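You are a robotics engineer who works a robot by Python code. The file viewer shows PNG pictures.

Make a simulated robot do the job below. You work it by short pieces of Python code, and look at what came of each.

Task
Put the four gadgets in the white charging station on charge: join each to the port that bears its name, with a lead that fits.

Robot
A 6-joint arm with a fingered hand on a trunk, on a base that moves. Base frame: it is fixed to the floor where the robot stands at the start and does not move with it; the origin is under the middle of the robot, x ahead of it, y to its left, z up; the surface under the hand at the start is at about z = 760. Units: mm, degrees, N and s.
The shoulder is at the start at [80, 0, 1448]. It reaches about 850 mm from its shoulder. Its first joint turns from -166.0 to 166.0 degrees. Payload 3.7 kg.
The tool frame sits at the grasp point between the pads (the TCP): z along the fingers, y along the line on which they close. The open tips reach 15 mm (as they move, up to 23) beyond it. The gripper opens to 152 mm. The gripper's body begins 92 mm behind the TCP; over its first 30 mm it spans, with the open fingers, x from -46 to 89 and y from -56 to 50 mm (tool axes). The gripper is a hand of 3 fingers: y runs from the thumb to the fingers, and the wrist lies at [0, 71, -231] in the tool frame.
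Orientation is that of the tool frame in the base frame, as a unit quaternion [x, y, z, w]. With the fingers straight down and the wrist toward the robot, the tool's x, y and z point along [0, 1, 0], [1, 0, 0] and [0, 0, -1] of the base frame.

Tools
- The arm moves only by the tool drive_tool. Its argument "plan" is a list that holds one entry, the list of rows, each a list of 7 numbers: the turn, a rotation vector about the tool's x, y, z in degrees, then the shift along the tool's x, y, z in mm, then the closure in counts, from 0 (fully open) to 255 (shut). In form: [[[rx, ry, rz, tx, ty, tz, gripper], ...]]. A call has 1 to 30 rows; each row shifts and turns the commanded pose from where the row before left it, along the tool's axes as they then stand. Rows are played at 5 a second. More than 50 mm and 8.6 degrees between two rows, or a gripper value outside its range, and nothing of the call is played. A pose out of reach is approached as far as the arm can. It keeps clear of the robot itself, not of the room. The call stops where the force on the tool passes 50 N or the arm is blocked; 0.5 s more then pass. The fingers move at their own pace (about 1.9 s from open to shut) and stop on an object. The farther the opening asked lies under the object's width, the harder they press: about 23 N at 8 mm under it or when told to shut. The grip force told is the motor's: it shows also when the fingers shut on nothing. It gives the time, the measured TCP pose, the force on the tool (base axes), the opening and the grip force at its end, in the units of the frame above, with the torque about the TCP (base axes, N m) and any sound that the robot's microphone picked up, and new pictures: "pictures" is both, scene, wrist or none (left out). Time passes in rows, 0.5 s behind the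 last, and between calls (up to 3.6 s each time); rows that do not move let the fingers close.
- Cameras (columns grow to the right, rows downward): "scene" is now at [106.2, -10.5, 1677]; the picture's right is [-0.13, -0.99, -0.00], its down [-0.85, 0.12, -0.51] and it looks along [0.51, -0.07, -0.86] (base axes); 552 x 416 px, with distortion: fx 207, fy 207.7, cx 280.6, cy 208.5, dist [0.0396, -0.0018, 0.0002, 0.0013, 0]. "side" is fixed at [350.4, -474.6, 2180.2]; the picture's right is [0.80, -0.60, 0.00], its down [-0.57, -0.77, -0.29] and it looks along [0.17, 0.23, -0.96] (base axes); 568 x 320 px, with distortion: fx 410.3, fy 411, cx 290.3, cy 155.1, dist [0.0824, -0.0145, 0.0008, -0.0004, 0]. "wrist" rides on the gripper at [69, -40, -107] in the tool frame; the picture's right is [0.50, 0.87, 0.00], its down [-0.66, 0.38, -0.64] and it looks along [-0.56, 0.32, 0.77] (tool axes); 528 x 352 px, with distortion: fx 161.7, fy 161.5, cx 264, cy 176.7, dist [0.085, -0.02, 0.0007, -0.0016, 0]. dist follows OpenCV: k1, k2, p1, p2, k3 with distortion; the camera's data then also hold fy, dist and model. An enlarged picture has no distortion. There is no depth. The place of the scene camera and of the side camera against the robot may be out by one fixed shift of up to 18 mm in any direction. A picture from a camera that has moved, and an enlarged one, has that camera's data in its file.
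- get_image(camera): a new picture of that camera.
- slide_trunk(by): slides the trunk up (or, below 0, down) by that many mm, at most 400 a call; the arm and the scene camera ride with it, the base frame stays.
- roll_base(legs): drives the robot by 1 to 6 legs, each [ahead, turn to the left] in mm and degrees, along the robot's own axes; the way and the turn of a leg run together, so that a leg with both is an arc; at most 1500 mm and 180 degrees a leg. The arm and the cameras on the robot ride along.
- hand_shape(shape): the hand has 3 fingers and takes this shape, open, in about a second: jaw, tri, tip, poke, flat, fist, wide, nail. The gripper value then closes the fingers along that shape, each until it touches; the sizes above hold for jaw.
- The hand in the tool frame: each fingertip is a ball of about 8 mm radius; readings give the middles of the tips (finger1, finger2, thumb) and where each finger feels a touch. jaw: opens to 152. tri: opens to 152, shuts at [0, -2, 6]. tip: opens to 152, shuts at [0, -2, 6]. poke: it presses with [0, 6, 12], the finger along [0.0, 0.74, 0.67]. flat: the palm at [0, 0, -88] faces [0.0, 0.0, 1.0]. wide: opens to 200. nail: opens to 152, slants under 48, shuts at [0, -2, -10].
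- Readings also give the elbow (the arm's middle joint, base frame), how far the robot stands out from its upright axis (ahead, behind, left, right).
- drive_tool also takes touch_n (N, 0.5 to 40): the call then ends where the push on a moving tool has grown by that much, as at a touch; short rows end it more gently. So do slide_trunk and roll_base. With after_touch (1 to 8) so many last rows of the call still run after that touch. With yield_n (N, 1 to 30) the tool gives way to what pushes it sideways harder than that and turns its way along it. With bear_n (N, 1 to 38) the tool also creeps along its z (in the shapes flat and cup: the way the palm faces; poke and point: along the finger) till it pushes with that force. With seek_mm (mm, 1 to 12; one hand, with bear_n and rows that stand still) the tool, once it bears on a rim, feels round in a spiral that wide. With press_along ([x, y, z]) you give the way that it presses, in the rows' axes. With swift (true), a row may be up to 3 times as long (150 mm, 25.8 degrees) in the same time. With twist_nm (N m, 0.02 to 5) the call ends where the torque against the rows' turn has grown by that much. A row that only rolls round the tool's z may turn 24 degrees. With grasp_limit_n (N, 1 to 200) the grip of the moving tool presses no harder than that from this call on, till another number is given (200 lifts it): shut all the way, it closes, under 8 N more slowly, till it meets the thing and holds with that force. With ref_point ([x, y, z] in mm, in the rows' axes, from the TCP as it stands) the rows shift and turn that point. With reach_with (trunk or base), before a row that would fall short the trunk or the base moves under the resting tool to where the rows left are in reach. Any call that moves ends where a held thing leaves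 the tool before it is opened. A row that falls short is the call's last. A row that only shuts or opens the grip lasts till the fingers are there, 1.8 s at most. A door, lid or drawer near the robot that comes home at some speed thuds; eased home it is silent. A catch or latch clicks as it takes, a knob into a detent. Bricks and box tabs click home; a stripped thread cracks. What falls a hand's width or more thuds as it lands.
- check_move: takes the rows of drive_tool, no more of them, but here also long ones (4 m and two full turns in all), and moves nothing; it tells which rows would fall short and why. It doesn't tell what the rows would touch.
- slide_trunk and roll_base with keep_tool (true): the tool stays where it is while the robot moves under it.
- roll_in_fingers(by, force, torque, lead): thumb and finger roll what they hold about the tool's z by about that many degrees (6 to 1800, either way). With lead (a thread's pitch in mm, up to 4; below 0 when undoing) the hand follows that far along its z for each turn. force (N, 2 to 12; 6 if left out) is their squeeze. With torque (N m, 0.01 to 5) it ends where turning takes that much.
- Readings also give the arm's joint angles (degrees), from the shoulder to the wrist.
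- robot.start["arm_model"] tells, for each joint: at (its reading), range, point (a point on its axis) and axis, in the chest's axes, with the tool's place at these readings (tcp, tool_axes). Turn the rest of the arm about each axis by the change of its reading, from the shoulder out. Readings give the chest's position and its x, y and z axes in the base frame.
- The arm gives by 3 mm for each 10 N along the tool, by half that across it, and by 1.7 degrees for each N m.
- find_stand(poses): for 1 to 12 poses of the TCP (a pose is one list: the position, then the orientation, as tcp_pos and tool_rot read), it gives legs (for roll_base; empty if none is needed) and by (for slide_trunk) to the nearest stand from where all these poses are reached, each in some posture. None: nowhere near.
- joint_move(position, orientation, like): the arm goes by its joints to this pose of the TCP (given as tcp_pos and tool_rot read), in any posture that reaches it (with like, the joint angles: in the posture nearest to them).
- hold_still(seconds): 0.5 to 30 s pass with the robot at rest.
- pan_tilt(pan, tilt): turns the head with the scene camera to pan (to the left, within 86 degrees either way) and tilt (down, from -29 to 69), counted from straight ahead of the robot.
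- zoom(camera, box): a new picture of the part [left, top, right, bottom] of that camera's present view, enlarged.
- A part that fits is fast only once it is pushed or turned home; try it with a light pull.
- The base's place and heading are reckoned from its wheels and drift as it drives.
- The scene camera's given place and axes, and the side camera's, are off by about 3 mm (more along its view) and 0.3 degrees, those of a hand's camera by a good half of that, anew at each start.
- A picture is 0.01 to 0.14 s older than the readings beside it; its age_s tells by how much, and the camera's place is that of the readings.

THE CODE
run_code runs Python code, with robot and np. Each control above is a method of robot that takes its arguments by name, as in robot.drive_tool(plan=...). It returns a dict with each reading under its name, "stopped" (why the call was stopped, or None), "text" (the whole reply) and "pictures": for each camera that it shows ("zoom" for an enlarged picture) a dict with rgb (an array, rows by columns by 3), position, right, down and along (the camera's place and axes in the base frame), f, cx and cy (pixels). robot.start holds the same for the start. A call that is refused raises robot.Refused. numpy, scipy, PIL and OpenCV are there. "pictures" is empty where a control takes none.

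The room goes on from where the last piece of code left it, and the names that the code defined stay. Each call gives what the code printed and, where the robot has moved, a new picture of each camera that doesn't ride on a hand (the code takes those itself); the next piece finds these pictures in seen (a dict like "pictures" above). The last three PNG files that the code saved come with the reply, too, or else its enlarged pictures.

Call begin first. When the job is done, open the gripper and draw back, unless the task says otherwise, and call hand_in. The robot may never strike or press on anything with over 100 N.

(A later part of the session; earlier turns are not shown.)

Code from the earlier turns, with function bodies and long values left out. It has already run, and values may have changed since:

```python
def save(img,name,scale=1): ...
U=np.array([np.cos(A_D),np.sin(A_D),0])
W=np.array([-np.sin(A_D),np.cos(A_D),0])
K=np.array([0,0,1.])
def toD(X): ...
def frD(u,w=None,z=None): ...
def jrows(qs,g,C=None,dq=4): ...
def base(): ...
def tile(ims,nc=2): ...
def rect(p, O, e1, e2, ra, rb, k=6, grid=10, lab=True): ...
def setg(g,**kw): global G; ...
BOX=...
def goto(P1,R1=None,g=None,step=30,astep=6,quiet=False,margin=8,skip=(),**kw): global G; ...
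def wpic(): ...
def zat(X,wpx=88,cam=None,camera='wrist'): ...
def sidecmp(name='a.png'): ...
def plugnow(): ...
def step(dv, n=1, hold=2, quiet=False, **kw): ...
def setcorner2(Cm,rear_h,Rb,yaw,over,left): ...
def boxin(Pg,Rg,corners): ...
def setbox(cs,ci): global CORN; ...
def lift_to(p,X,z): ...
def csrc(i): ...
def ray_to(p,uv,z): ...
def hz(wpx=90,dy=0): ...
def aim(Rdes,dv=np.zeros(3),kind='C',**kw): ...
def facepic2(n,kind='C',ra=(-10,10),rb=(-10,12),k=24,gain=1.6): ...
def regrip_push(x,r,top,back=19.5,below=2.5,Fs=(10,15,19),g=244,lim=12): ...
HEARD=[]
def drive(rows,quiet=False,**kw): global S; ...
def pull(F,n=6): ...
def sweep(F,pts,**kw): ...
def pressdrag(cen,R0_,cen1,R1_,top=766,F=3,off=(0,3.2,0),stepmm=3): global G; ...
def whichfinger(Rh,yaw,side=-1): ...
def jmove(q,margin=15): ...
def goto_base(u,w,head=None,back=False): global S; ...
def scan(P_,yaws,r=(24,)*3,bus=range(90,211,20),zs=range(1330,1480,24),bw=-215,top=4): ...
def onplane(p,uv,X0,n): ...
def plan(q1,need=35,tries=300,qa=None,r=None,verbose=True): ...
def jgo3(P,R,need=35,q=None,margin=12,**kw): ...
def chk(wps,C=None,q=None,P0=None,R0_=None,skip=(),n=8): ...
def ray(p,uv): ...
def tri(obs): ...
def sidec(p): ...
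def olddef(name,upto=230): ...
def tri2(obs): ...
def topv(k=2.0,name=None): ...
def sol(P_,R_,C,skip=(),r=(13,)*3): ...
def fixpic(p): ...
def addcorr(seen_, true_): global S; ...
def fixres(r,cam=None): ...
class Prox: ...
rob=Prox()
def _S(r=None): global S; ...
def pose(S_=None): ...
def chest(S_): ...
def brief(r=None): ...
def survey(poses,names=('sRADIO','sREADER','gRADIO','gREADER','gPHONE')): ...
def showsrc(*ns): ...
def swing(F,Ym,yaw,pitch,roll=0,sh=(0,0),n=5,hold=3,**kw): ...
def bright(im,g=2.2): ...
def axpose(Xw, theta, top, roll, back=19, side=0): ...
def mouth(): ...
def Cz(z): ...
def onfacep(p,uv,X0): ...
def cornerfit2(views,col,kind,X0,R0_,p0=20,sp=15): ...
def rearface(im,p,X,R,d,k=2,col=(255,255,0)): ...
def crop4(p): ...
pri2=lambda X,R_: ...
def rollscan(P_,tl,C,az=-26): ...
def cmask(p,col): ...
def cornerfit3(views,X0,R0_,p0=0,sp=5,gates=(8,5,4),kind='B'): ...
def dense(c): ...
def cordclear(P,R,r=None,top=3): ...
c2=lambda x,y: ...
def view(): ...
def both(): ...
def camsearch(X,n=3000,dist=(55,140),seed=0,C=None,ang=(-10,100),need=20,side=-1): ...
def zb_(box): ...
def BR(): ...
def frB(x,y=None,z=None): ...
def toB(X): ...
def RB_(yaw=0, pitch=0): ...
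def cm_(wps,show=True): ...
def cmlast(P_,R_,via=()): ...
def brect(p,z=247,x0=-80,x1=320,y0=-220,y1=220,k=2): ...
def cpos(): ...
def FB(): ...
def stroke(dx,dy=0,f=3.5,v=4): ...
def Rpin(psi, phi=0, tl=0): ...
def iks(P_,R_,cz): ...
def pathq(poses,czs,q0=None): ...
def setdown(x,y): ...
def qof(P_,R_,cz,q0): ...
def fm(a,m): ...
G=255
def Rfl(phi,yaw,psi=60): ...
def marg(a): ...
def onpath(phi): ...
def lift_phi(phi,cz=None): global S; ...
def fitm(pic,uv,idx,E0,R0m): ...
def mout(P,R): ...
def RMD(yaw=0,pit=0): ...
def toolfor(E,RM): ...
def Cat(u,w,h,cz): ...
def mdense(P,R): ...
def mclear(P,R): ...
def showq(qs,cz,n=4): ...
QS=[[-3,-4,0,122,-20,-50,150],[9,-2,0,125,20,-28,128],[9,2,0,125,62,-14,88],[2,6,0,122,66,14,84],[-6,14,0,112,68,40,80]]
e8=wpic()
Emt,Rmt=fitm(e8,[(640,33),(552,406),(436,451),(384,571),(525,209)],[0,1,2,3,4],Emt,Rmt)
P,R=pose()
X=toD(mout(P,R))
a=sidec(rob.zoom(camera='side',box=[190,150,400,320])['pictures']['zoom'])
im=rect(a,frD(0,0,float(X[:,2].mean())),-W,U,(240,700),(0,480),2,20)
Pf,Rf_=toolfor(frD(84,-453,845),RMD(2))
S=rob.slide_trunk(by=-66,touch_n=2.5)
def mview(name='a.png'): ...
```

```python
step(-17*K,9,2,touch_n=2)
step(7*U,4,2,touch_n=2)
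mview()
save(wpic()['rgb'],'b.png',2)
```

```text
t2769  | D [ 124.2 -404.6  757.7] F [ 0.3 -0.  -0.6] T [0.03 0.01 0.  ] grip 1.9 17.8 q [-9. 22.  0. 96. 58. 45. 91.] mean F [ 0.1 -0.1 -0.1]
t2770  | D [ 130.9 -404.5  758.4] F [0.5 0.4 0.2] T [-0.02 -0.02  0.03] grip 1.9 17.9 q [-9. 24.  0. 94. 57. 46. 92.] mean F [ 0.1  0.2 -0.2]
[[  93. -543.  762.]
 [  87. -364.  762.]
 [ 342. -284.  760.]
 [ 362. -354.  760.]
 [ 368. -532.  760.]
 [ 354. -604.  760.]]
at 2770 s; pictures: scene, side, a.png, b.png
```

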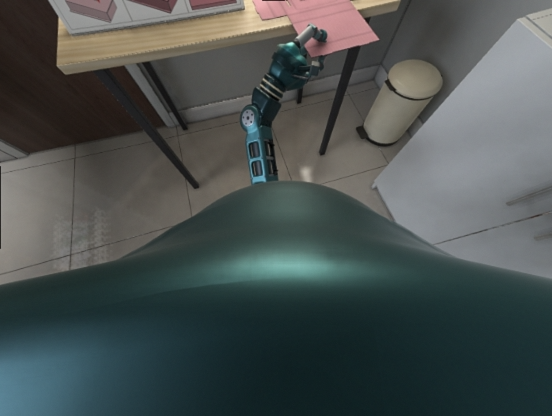

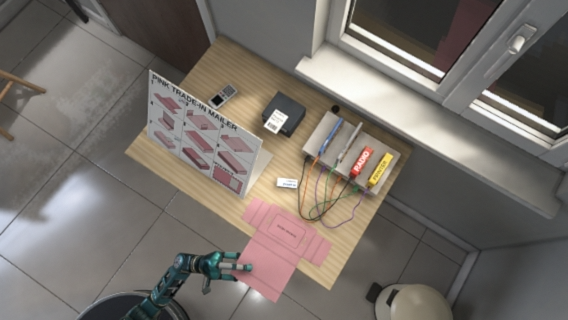

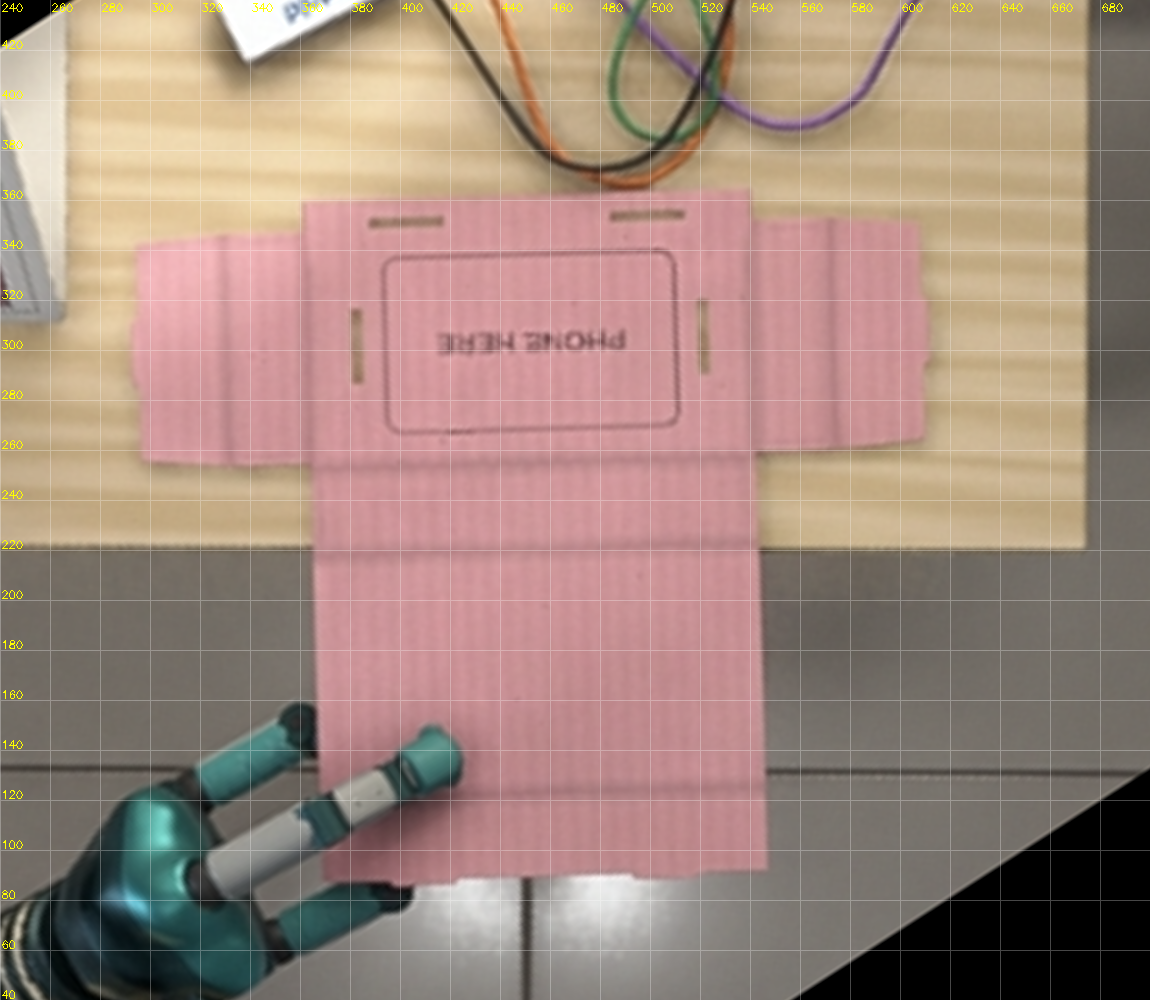

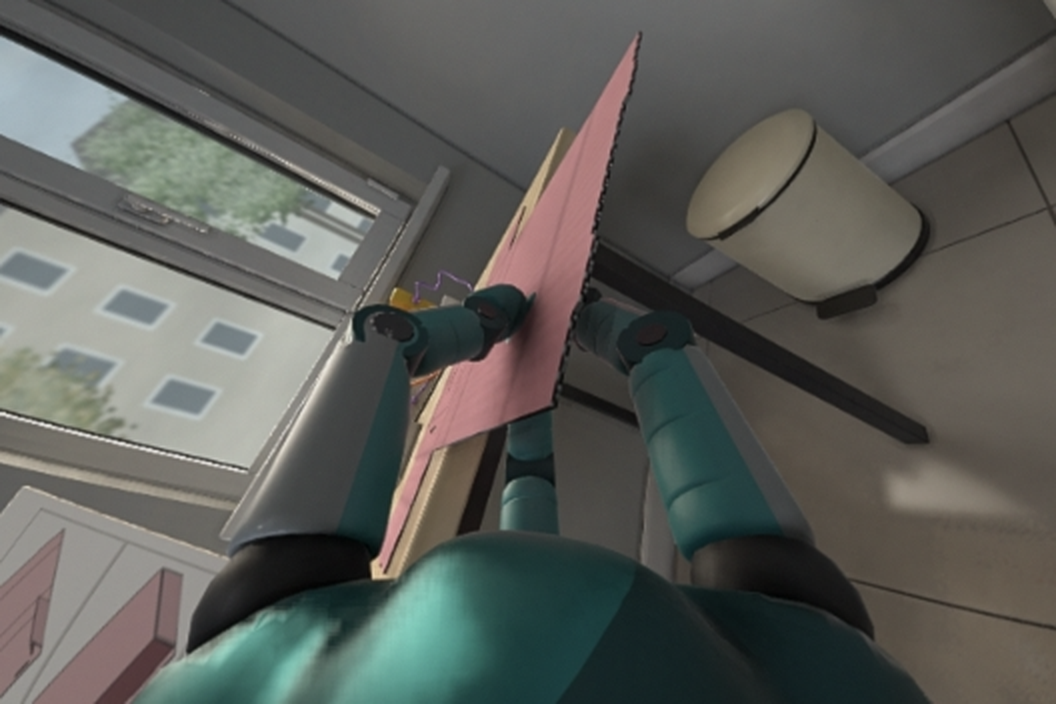

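```python
for g in (244,236,228):
    G=g;drive([[0,0,0,0,0,0,G]]*3,True,grasp_limit_n=200);print(g,S['grip_width'],S.get('touch'))
rob.hold_still(seconds=2)
f1=hz(200)['rgb']
G=205;drive([[0,0,0,0,0,0,G]]*3,True);S=rob.hold_still(seconds=3);print(S['grip_width'],S.get('touch'))
f2=hz(200)['rgb']
save(tile([f1,f2]),'b.png',1.5);mview()
```

```text
244 5.8 [None, None, [0.4, -4.9, 6.2]]
236 10.0 None
228 16.9 None
30.1 None
[[  93. -543.  762.]
 [  87. -364.  762.]
 [ 342. -284.  760.]
 [ 362. -354.  760.]
 [ 368. -532.  760.]
 [ 354. -604.  760.]]
at 2780 s; pictures: scene, side, b.png, a.png
```

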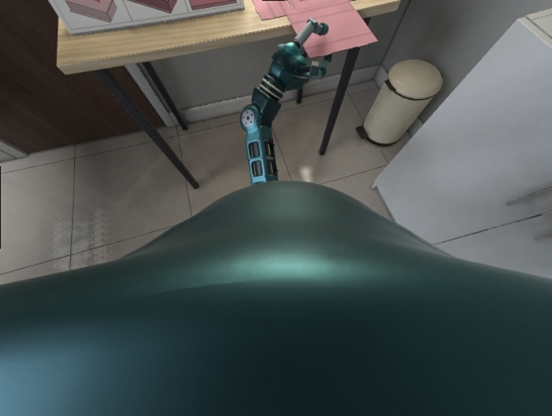

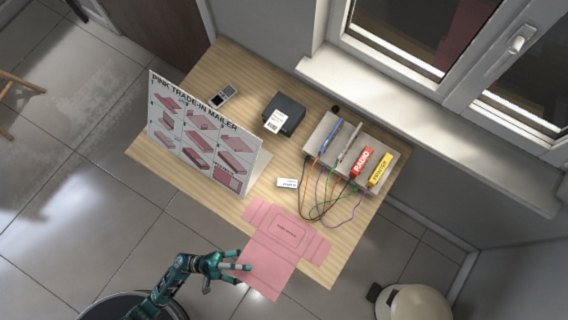

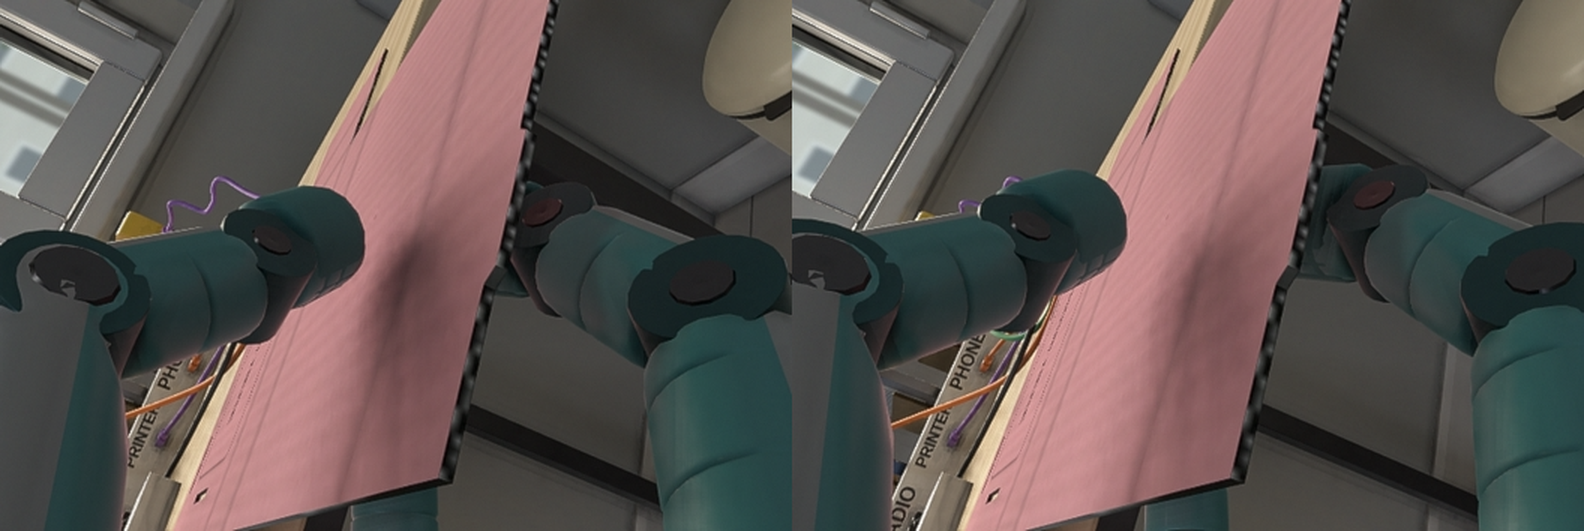

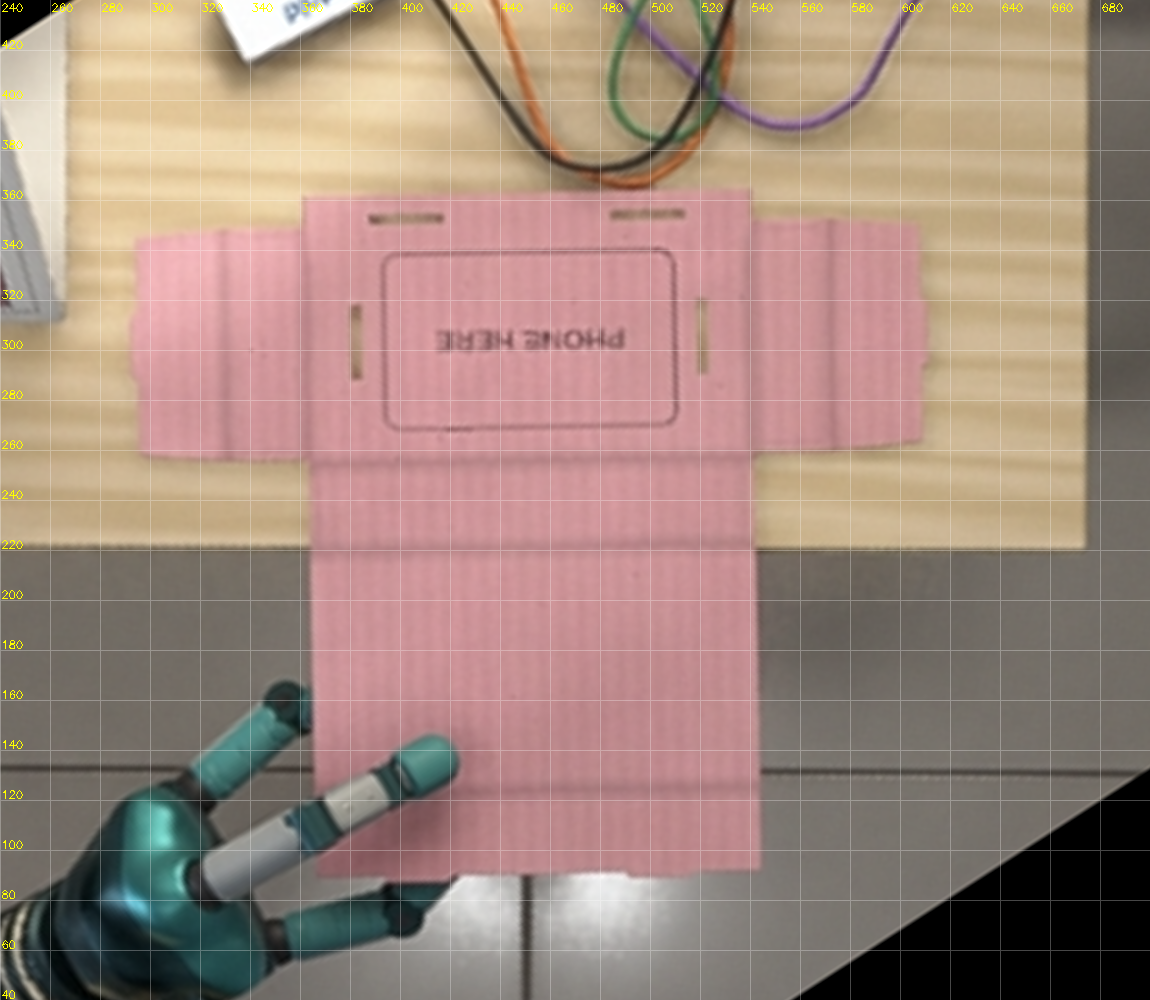

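```python
G=185;drive([[0,0,0,0,0,0,G]]*3,True)
P,R=pose();wps=[(P-40*U+22*W,R),(P-100*U+45*W,R)];chk(wps)
for w_ in wps: goto(*w_,step=5,margin=20)
S=rob.hold_still(seconds=3)
sidecmp('a.png');save(wpic()['rgb'],'b.png',2)
```

```text
[  91. -382.  758.] [-12  17   0 105  60  45  85] m 9 jump 1 (42.3, 'desk', 'f2')
[  31. -359.  758.] [-15   8   0 119  63  46  78] m 9 jump 2 (84.8, 'desk', 'f2')
t2784  | D [  90.5 -383.   758.6] F [-0.1  0.3  1. ] T [ 0.03 -0.02  0.03] grip 41.7 0.0 q [-12.  17.   0. 105.  60.  45.  85.] 
t2786  | D [  32.1 -358.2  756.9] F [0.7 0.6 0.3] T [-0.01 -0.02 -0.01] grip 41.7 0.0 q [-15.   8.   0. 118.  63.  46.  79.]
at 2789 s; pictures: scene, side, a.png, b.png
```

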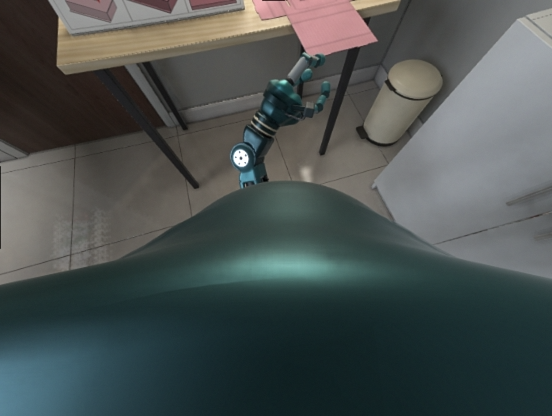

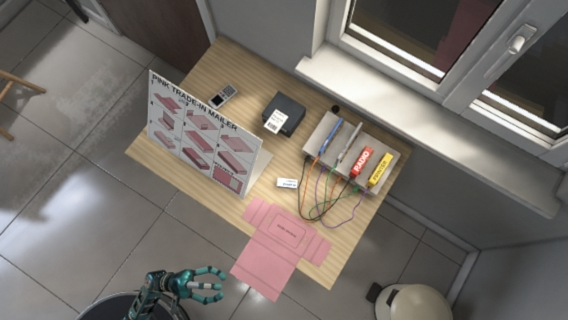

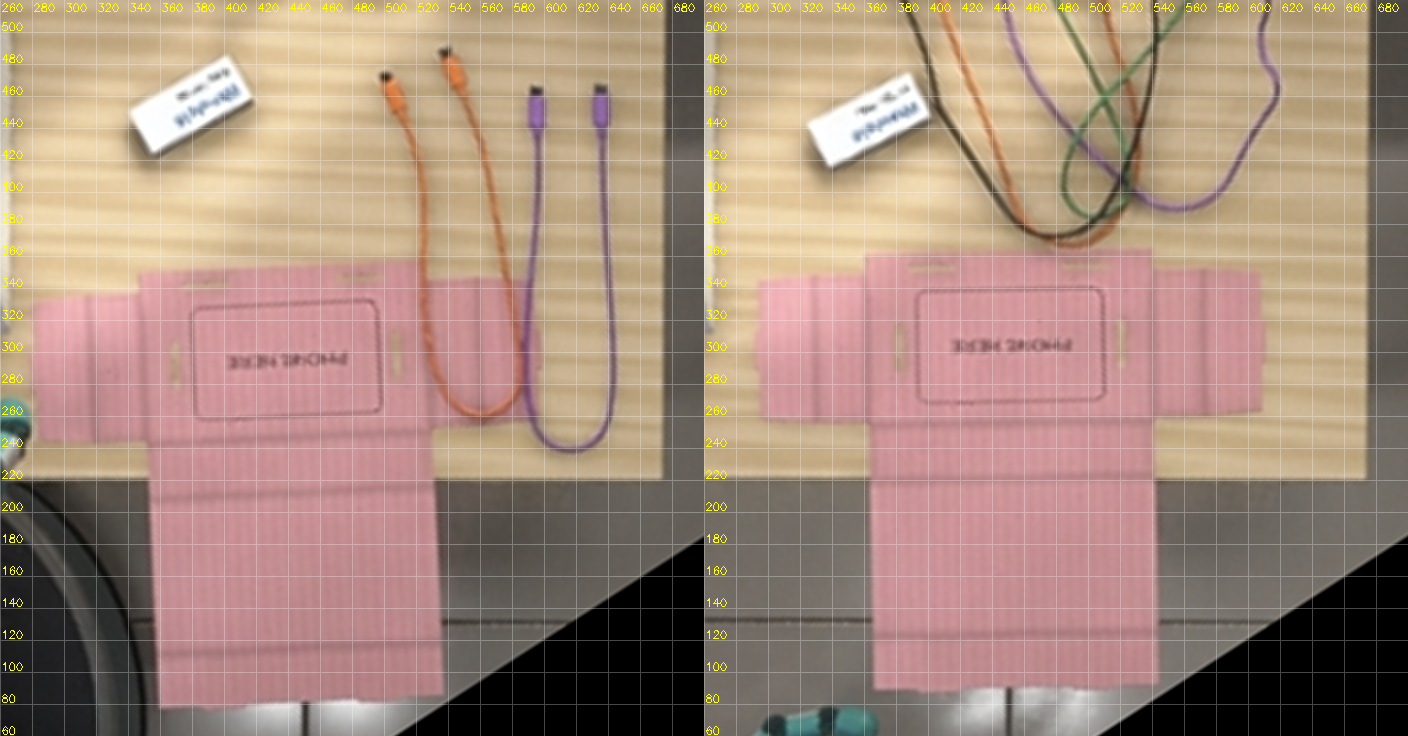

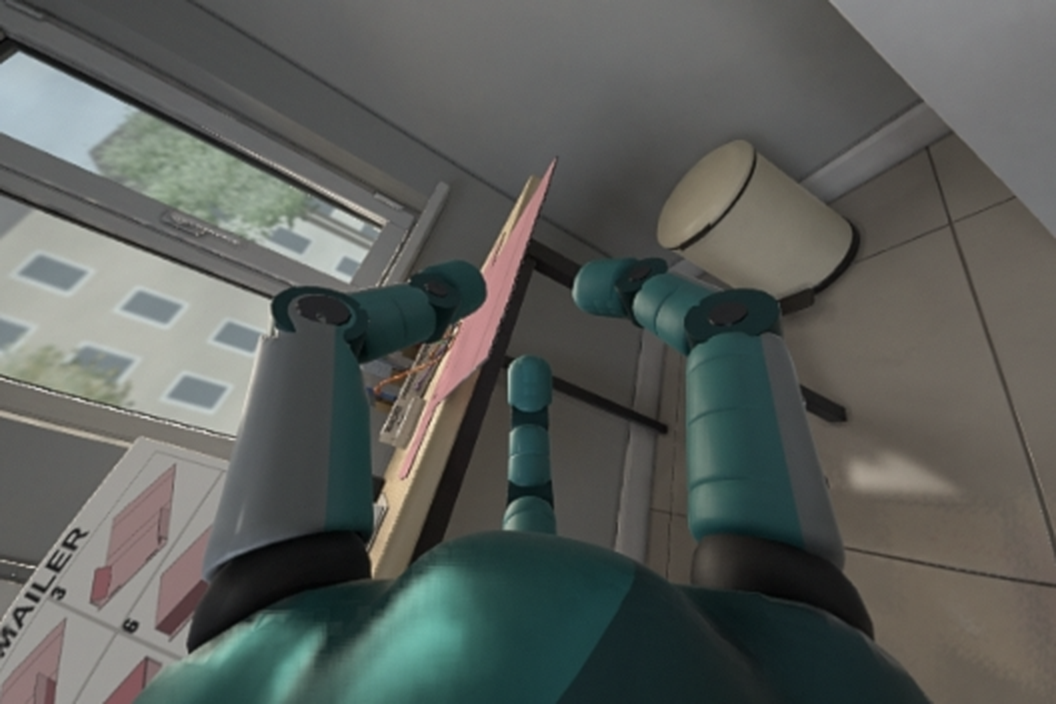

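```python
BOX['mailer']=([85,-612,756],[366,-290,766])
P,R=pose();goto(P-25*U+50*W,R,step=8,margin=20)
S=rob.slide_trunk(by=350);base()
S=rob.pan_tilt(pan=-8,tilt=40)
a=zat(frD(590,-490,810),95,camera='scene');save(a['rgb'],'a.png',2)
a=zat(frD(590,-490,810),130,camera='side');save(a['rgb'],'b.png',2)
save(wpic()['rgb'],'c.png',2)
```

```text
t2791  | D [   7.5 -307.7  757.1] F [ 0.2 -1.  -0.3] T [0.   0.01 0.01] grip 41.7 0.1 q [-25.   4.   0. 123.  61.  52.  73.] 
base D [-466. -123.] head D -17.1 chest [-468. -124. 1232.] out [543.0, 268.0, 304.0, 304.0]
at 2797 s; pictures: scene, side, a.png, b.png, c.png
```

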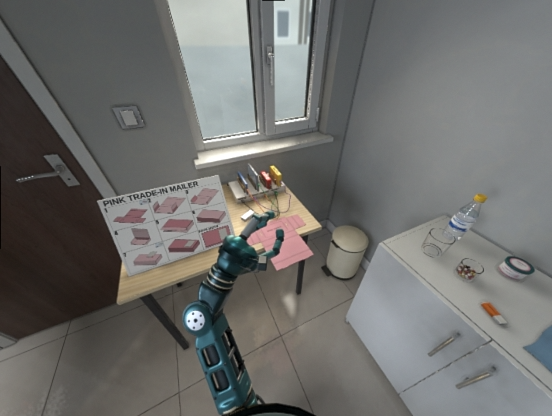

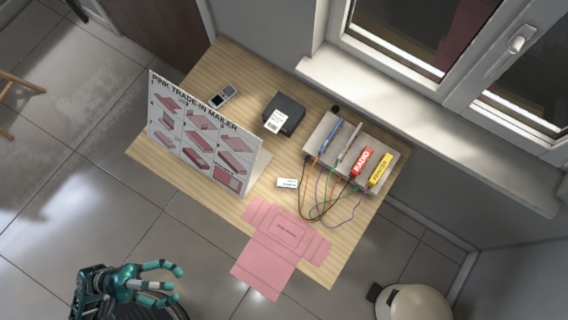

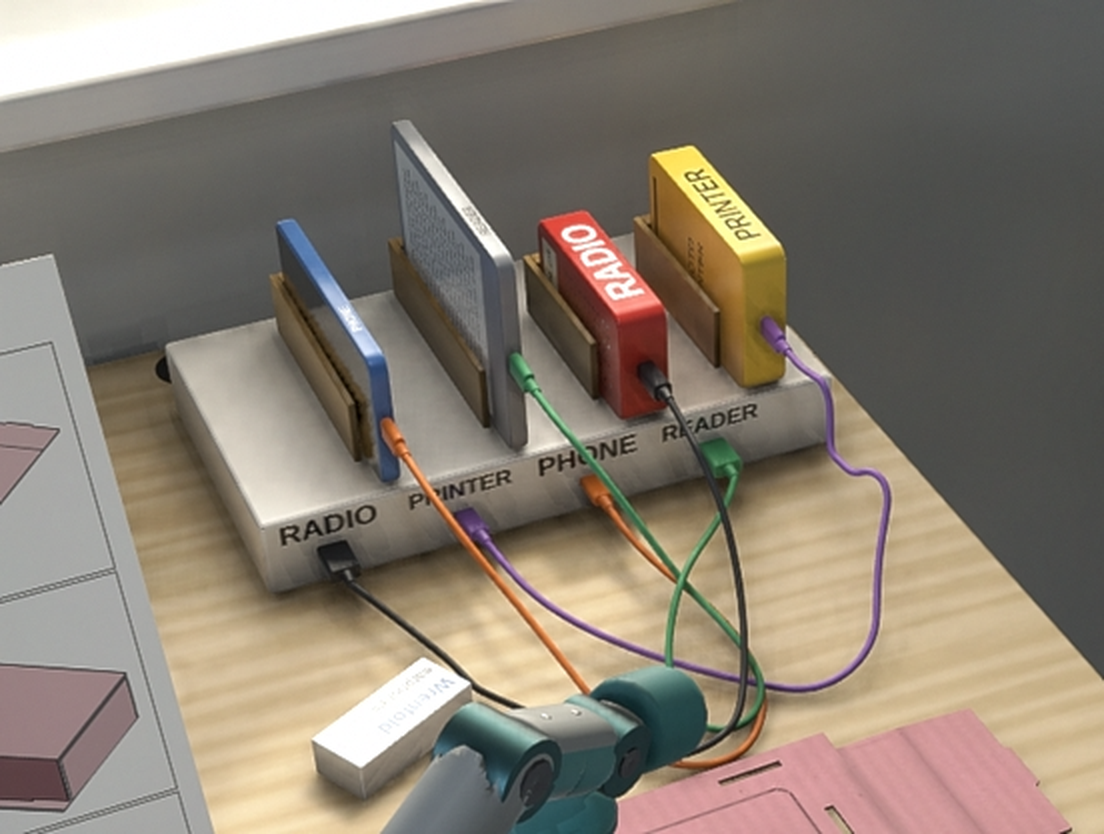

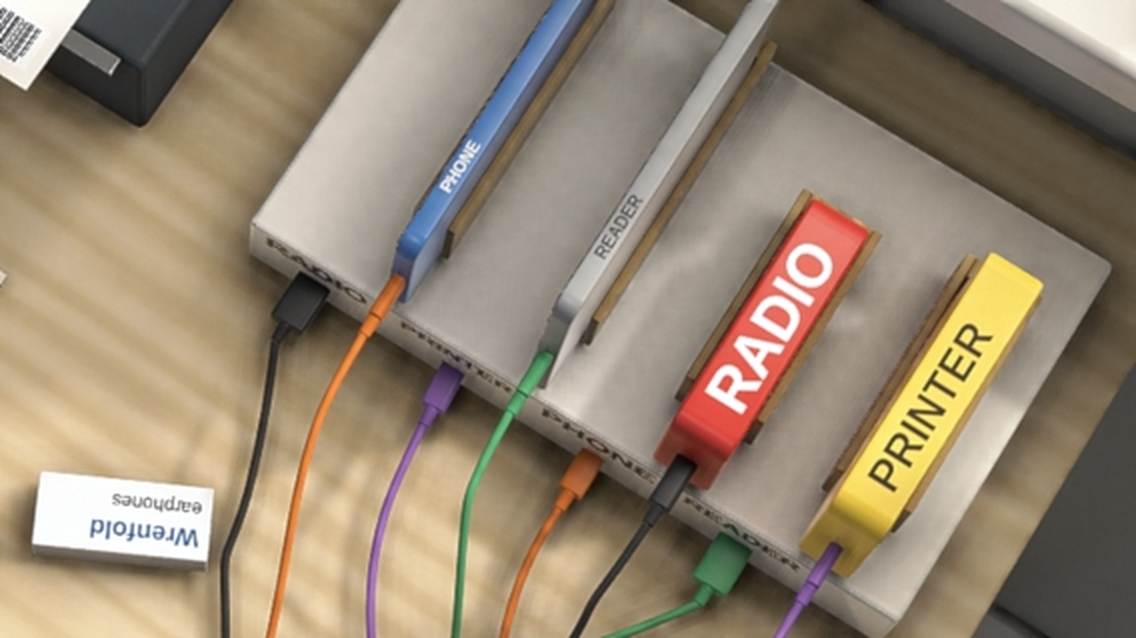

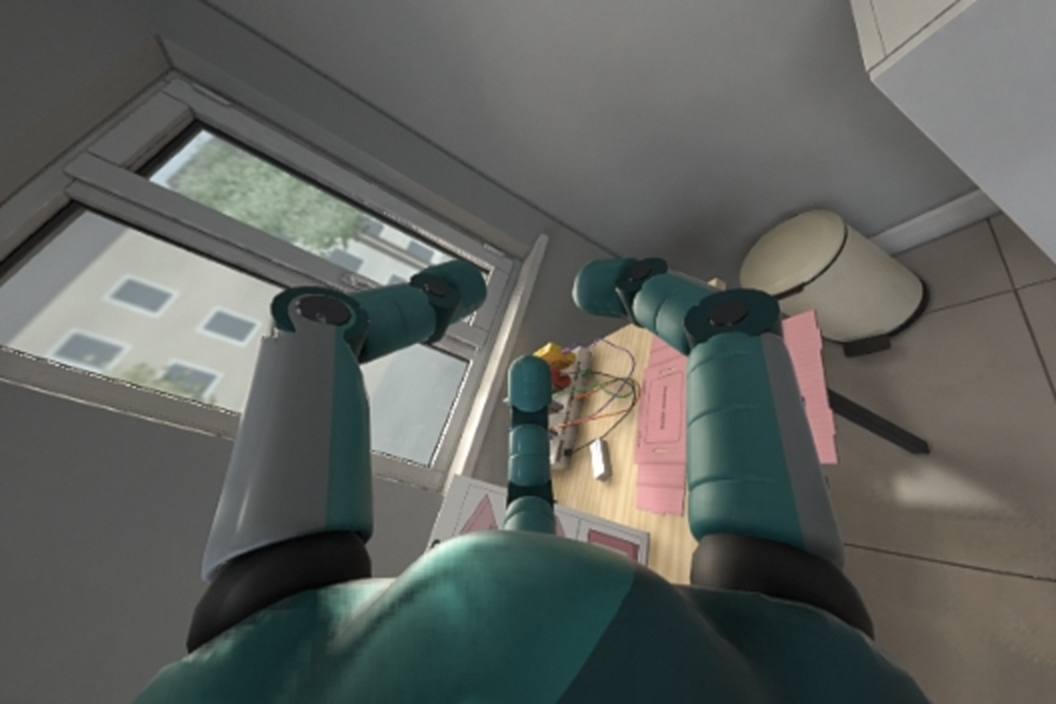

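```python
setg(0);S=rob.hold_still(seconds=15);brief()
now=rob.get_image(camera='side')['pictures']['side']
save(tile([rob.start['pictures']['side']['rgb'],now['rgb']],1),'a.png',2)
a=zat(frD(590,-490,810),100,camera='side');save(a['rgb'],'b.png',2)
print(S.get('heard'),S['stops so far'],HEARD[-8:])
```

```text
t2814  | D [   5.4 -308.  1107.1] F [ 0.7 -0.6 -0.3] T [ 0.03 -0.02  0.02] grip 151.4 0.0 q [-25.   5.   0. 123.  62.  52.  72.] mean F [-0.  0.  0.]
None 2, the hardest at 54 N [(1734.9, 'snap'), (1861.2, 'snap'), (1997.7, 'snap'), (2282.0, 'snap'), (2461.7, 'snap')]
at 2814 s; pictures: scene, side, a.png, b.png
```

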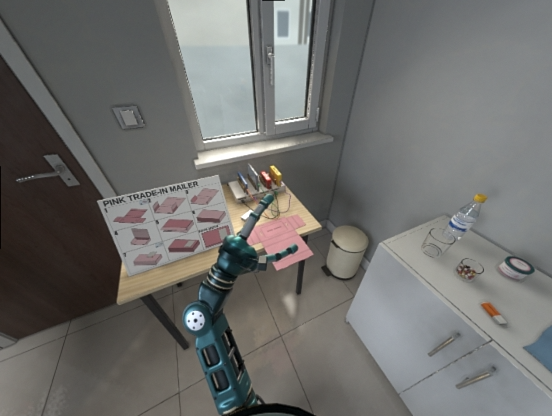

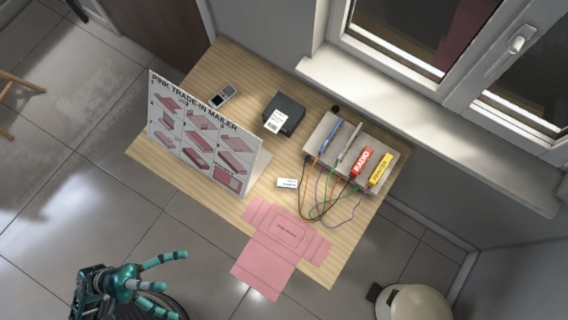

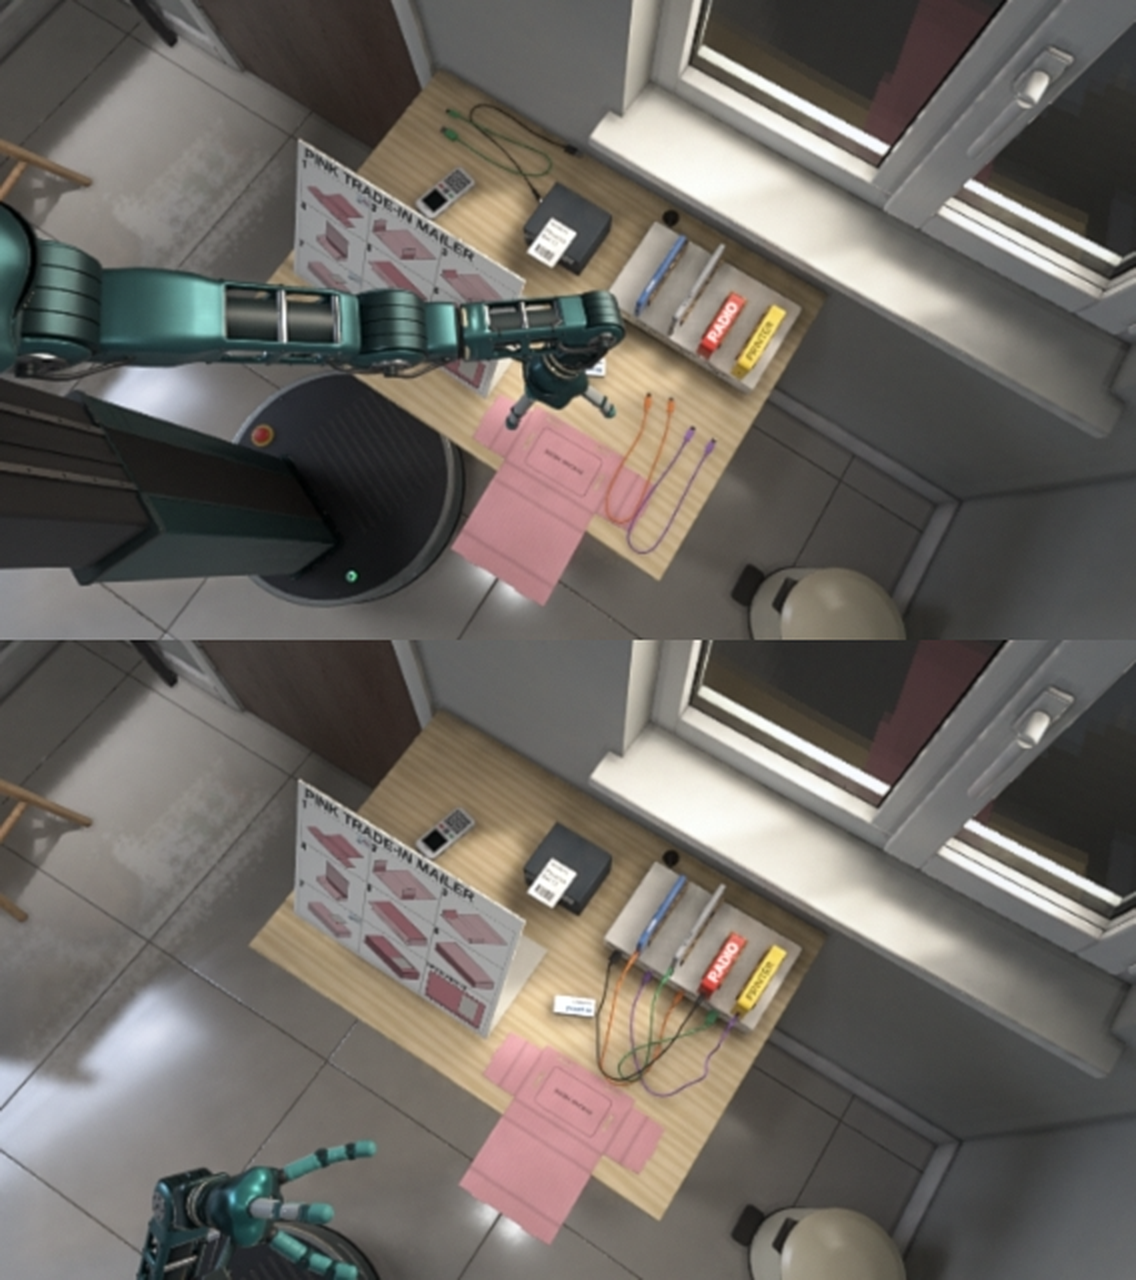

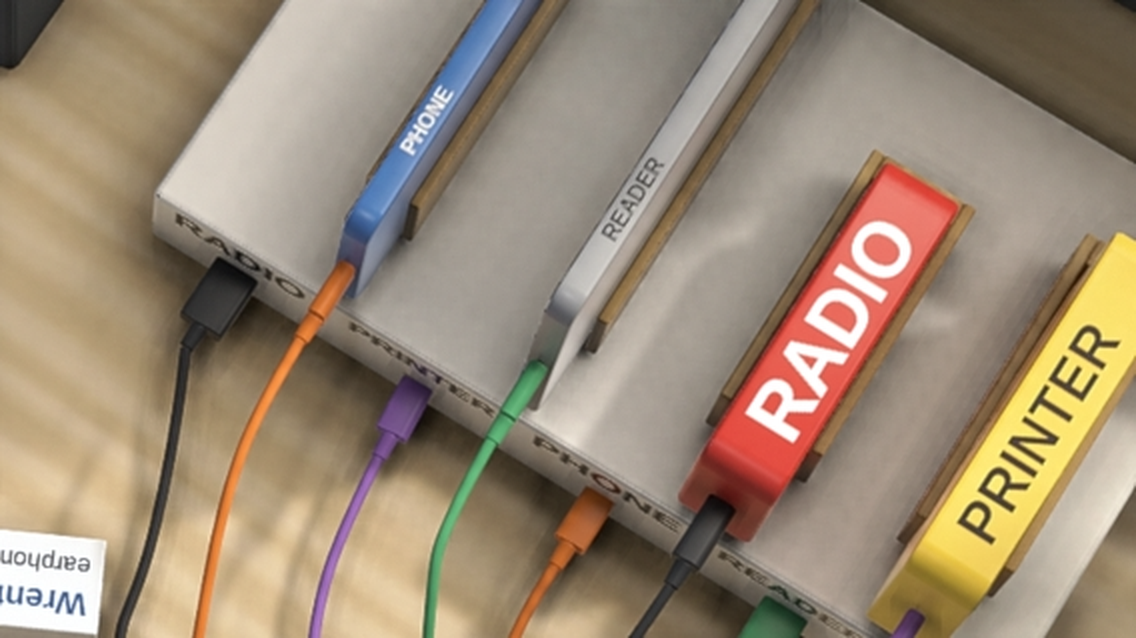

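Request:
hand_in()

```text
Handed in.
```

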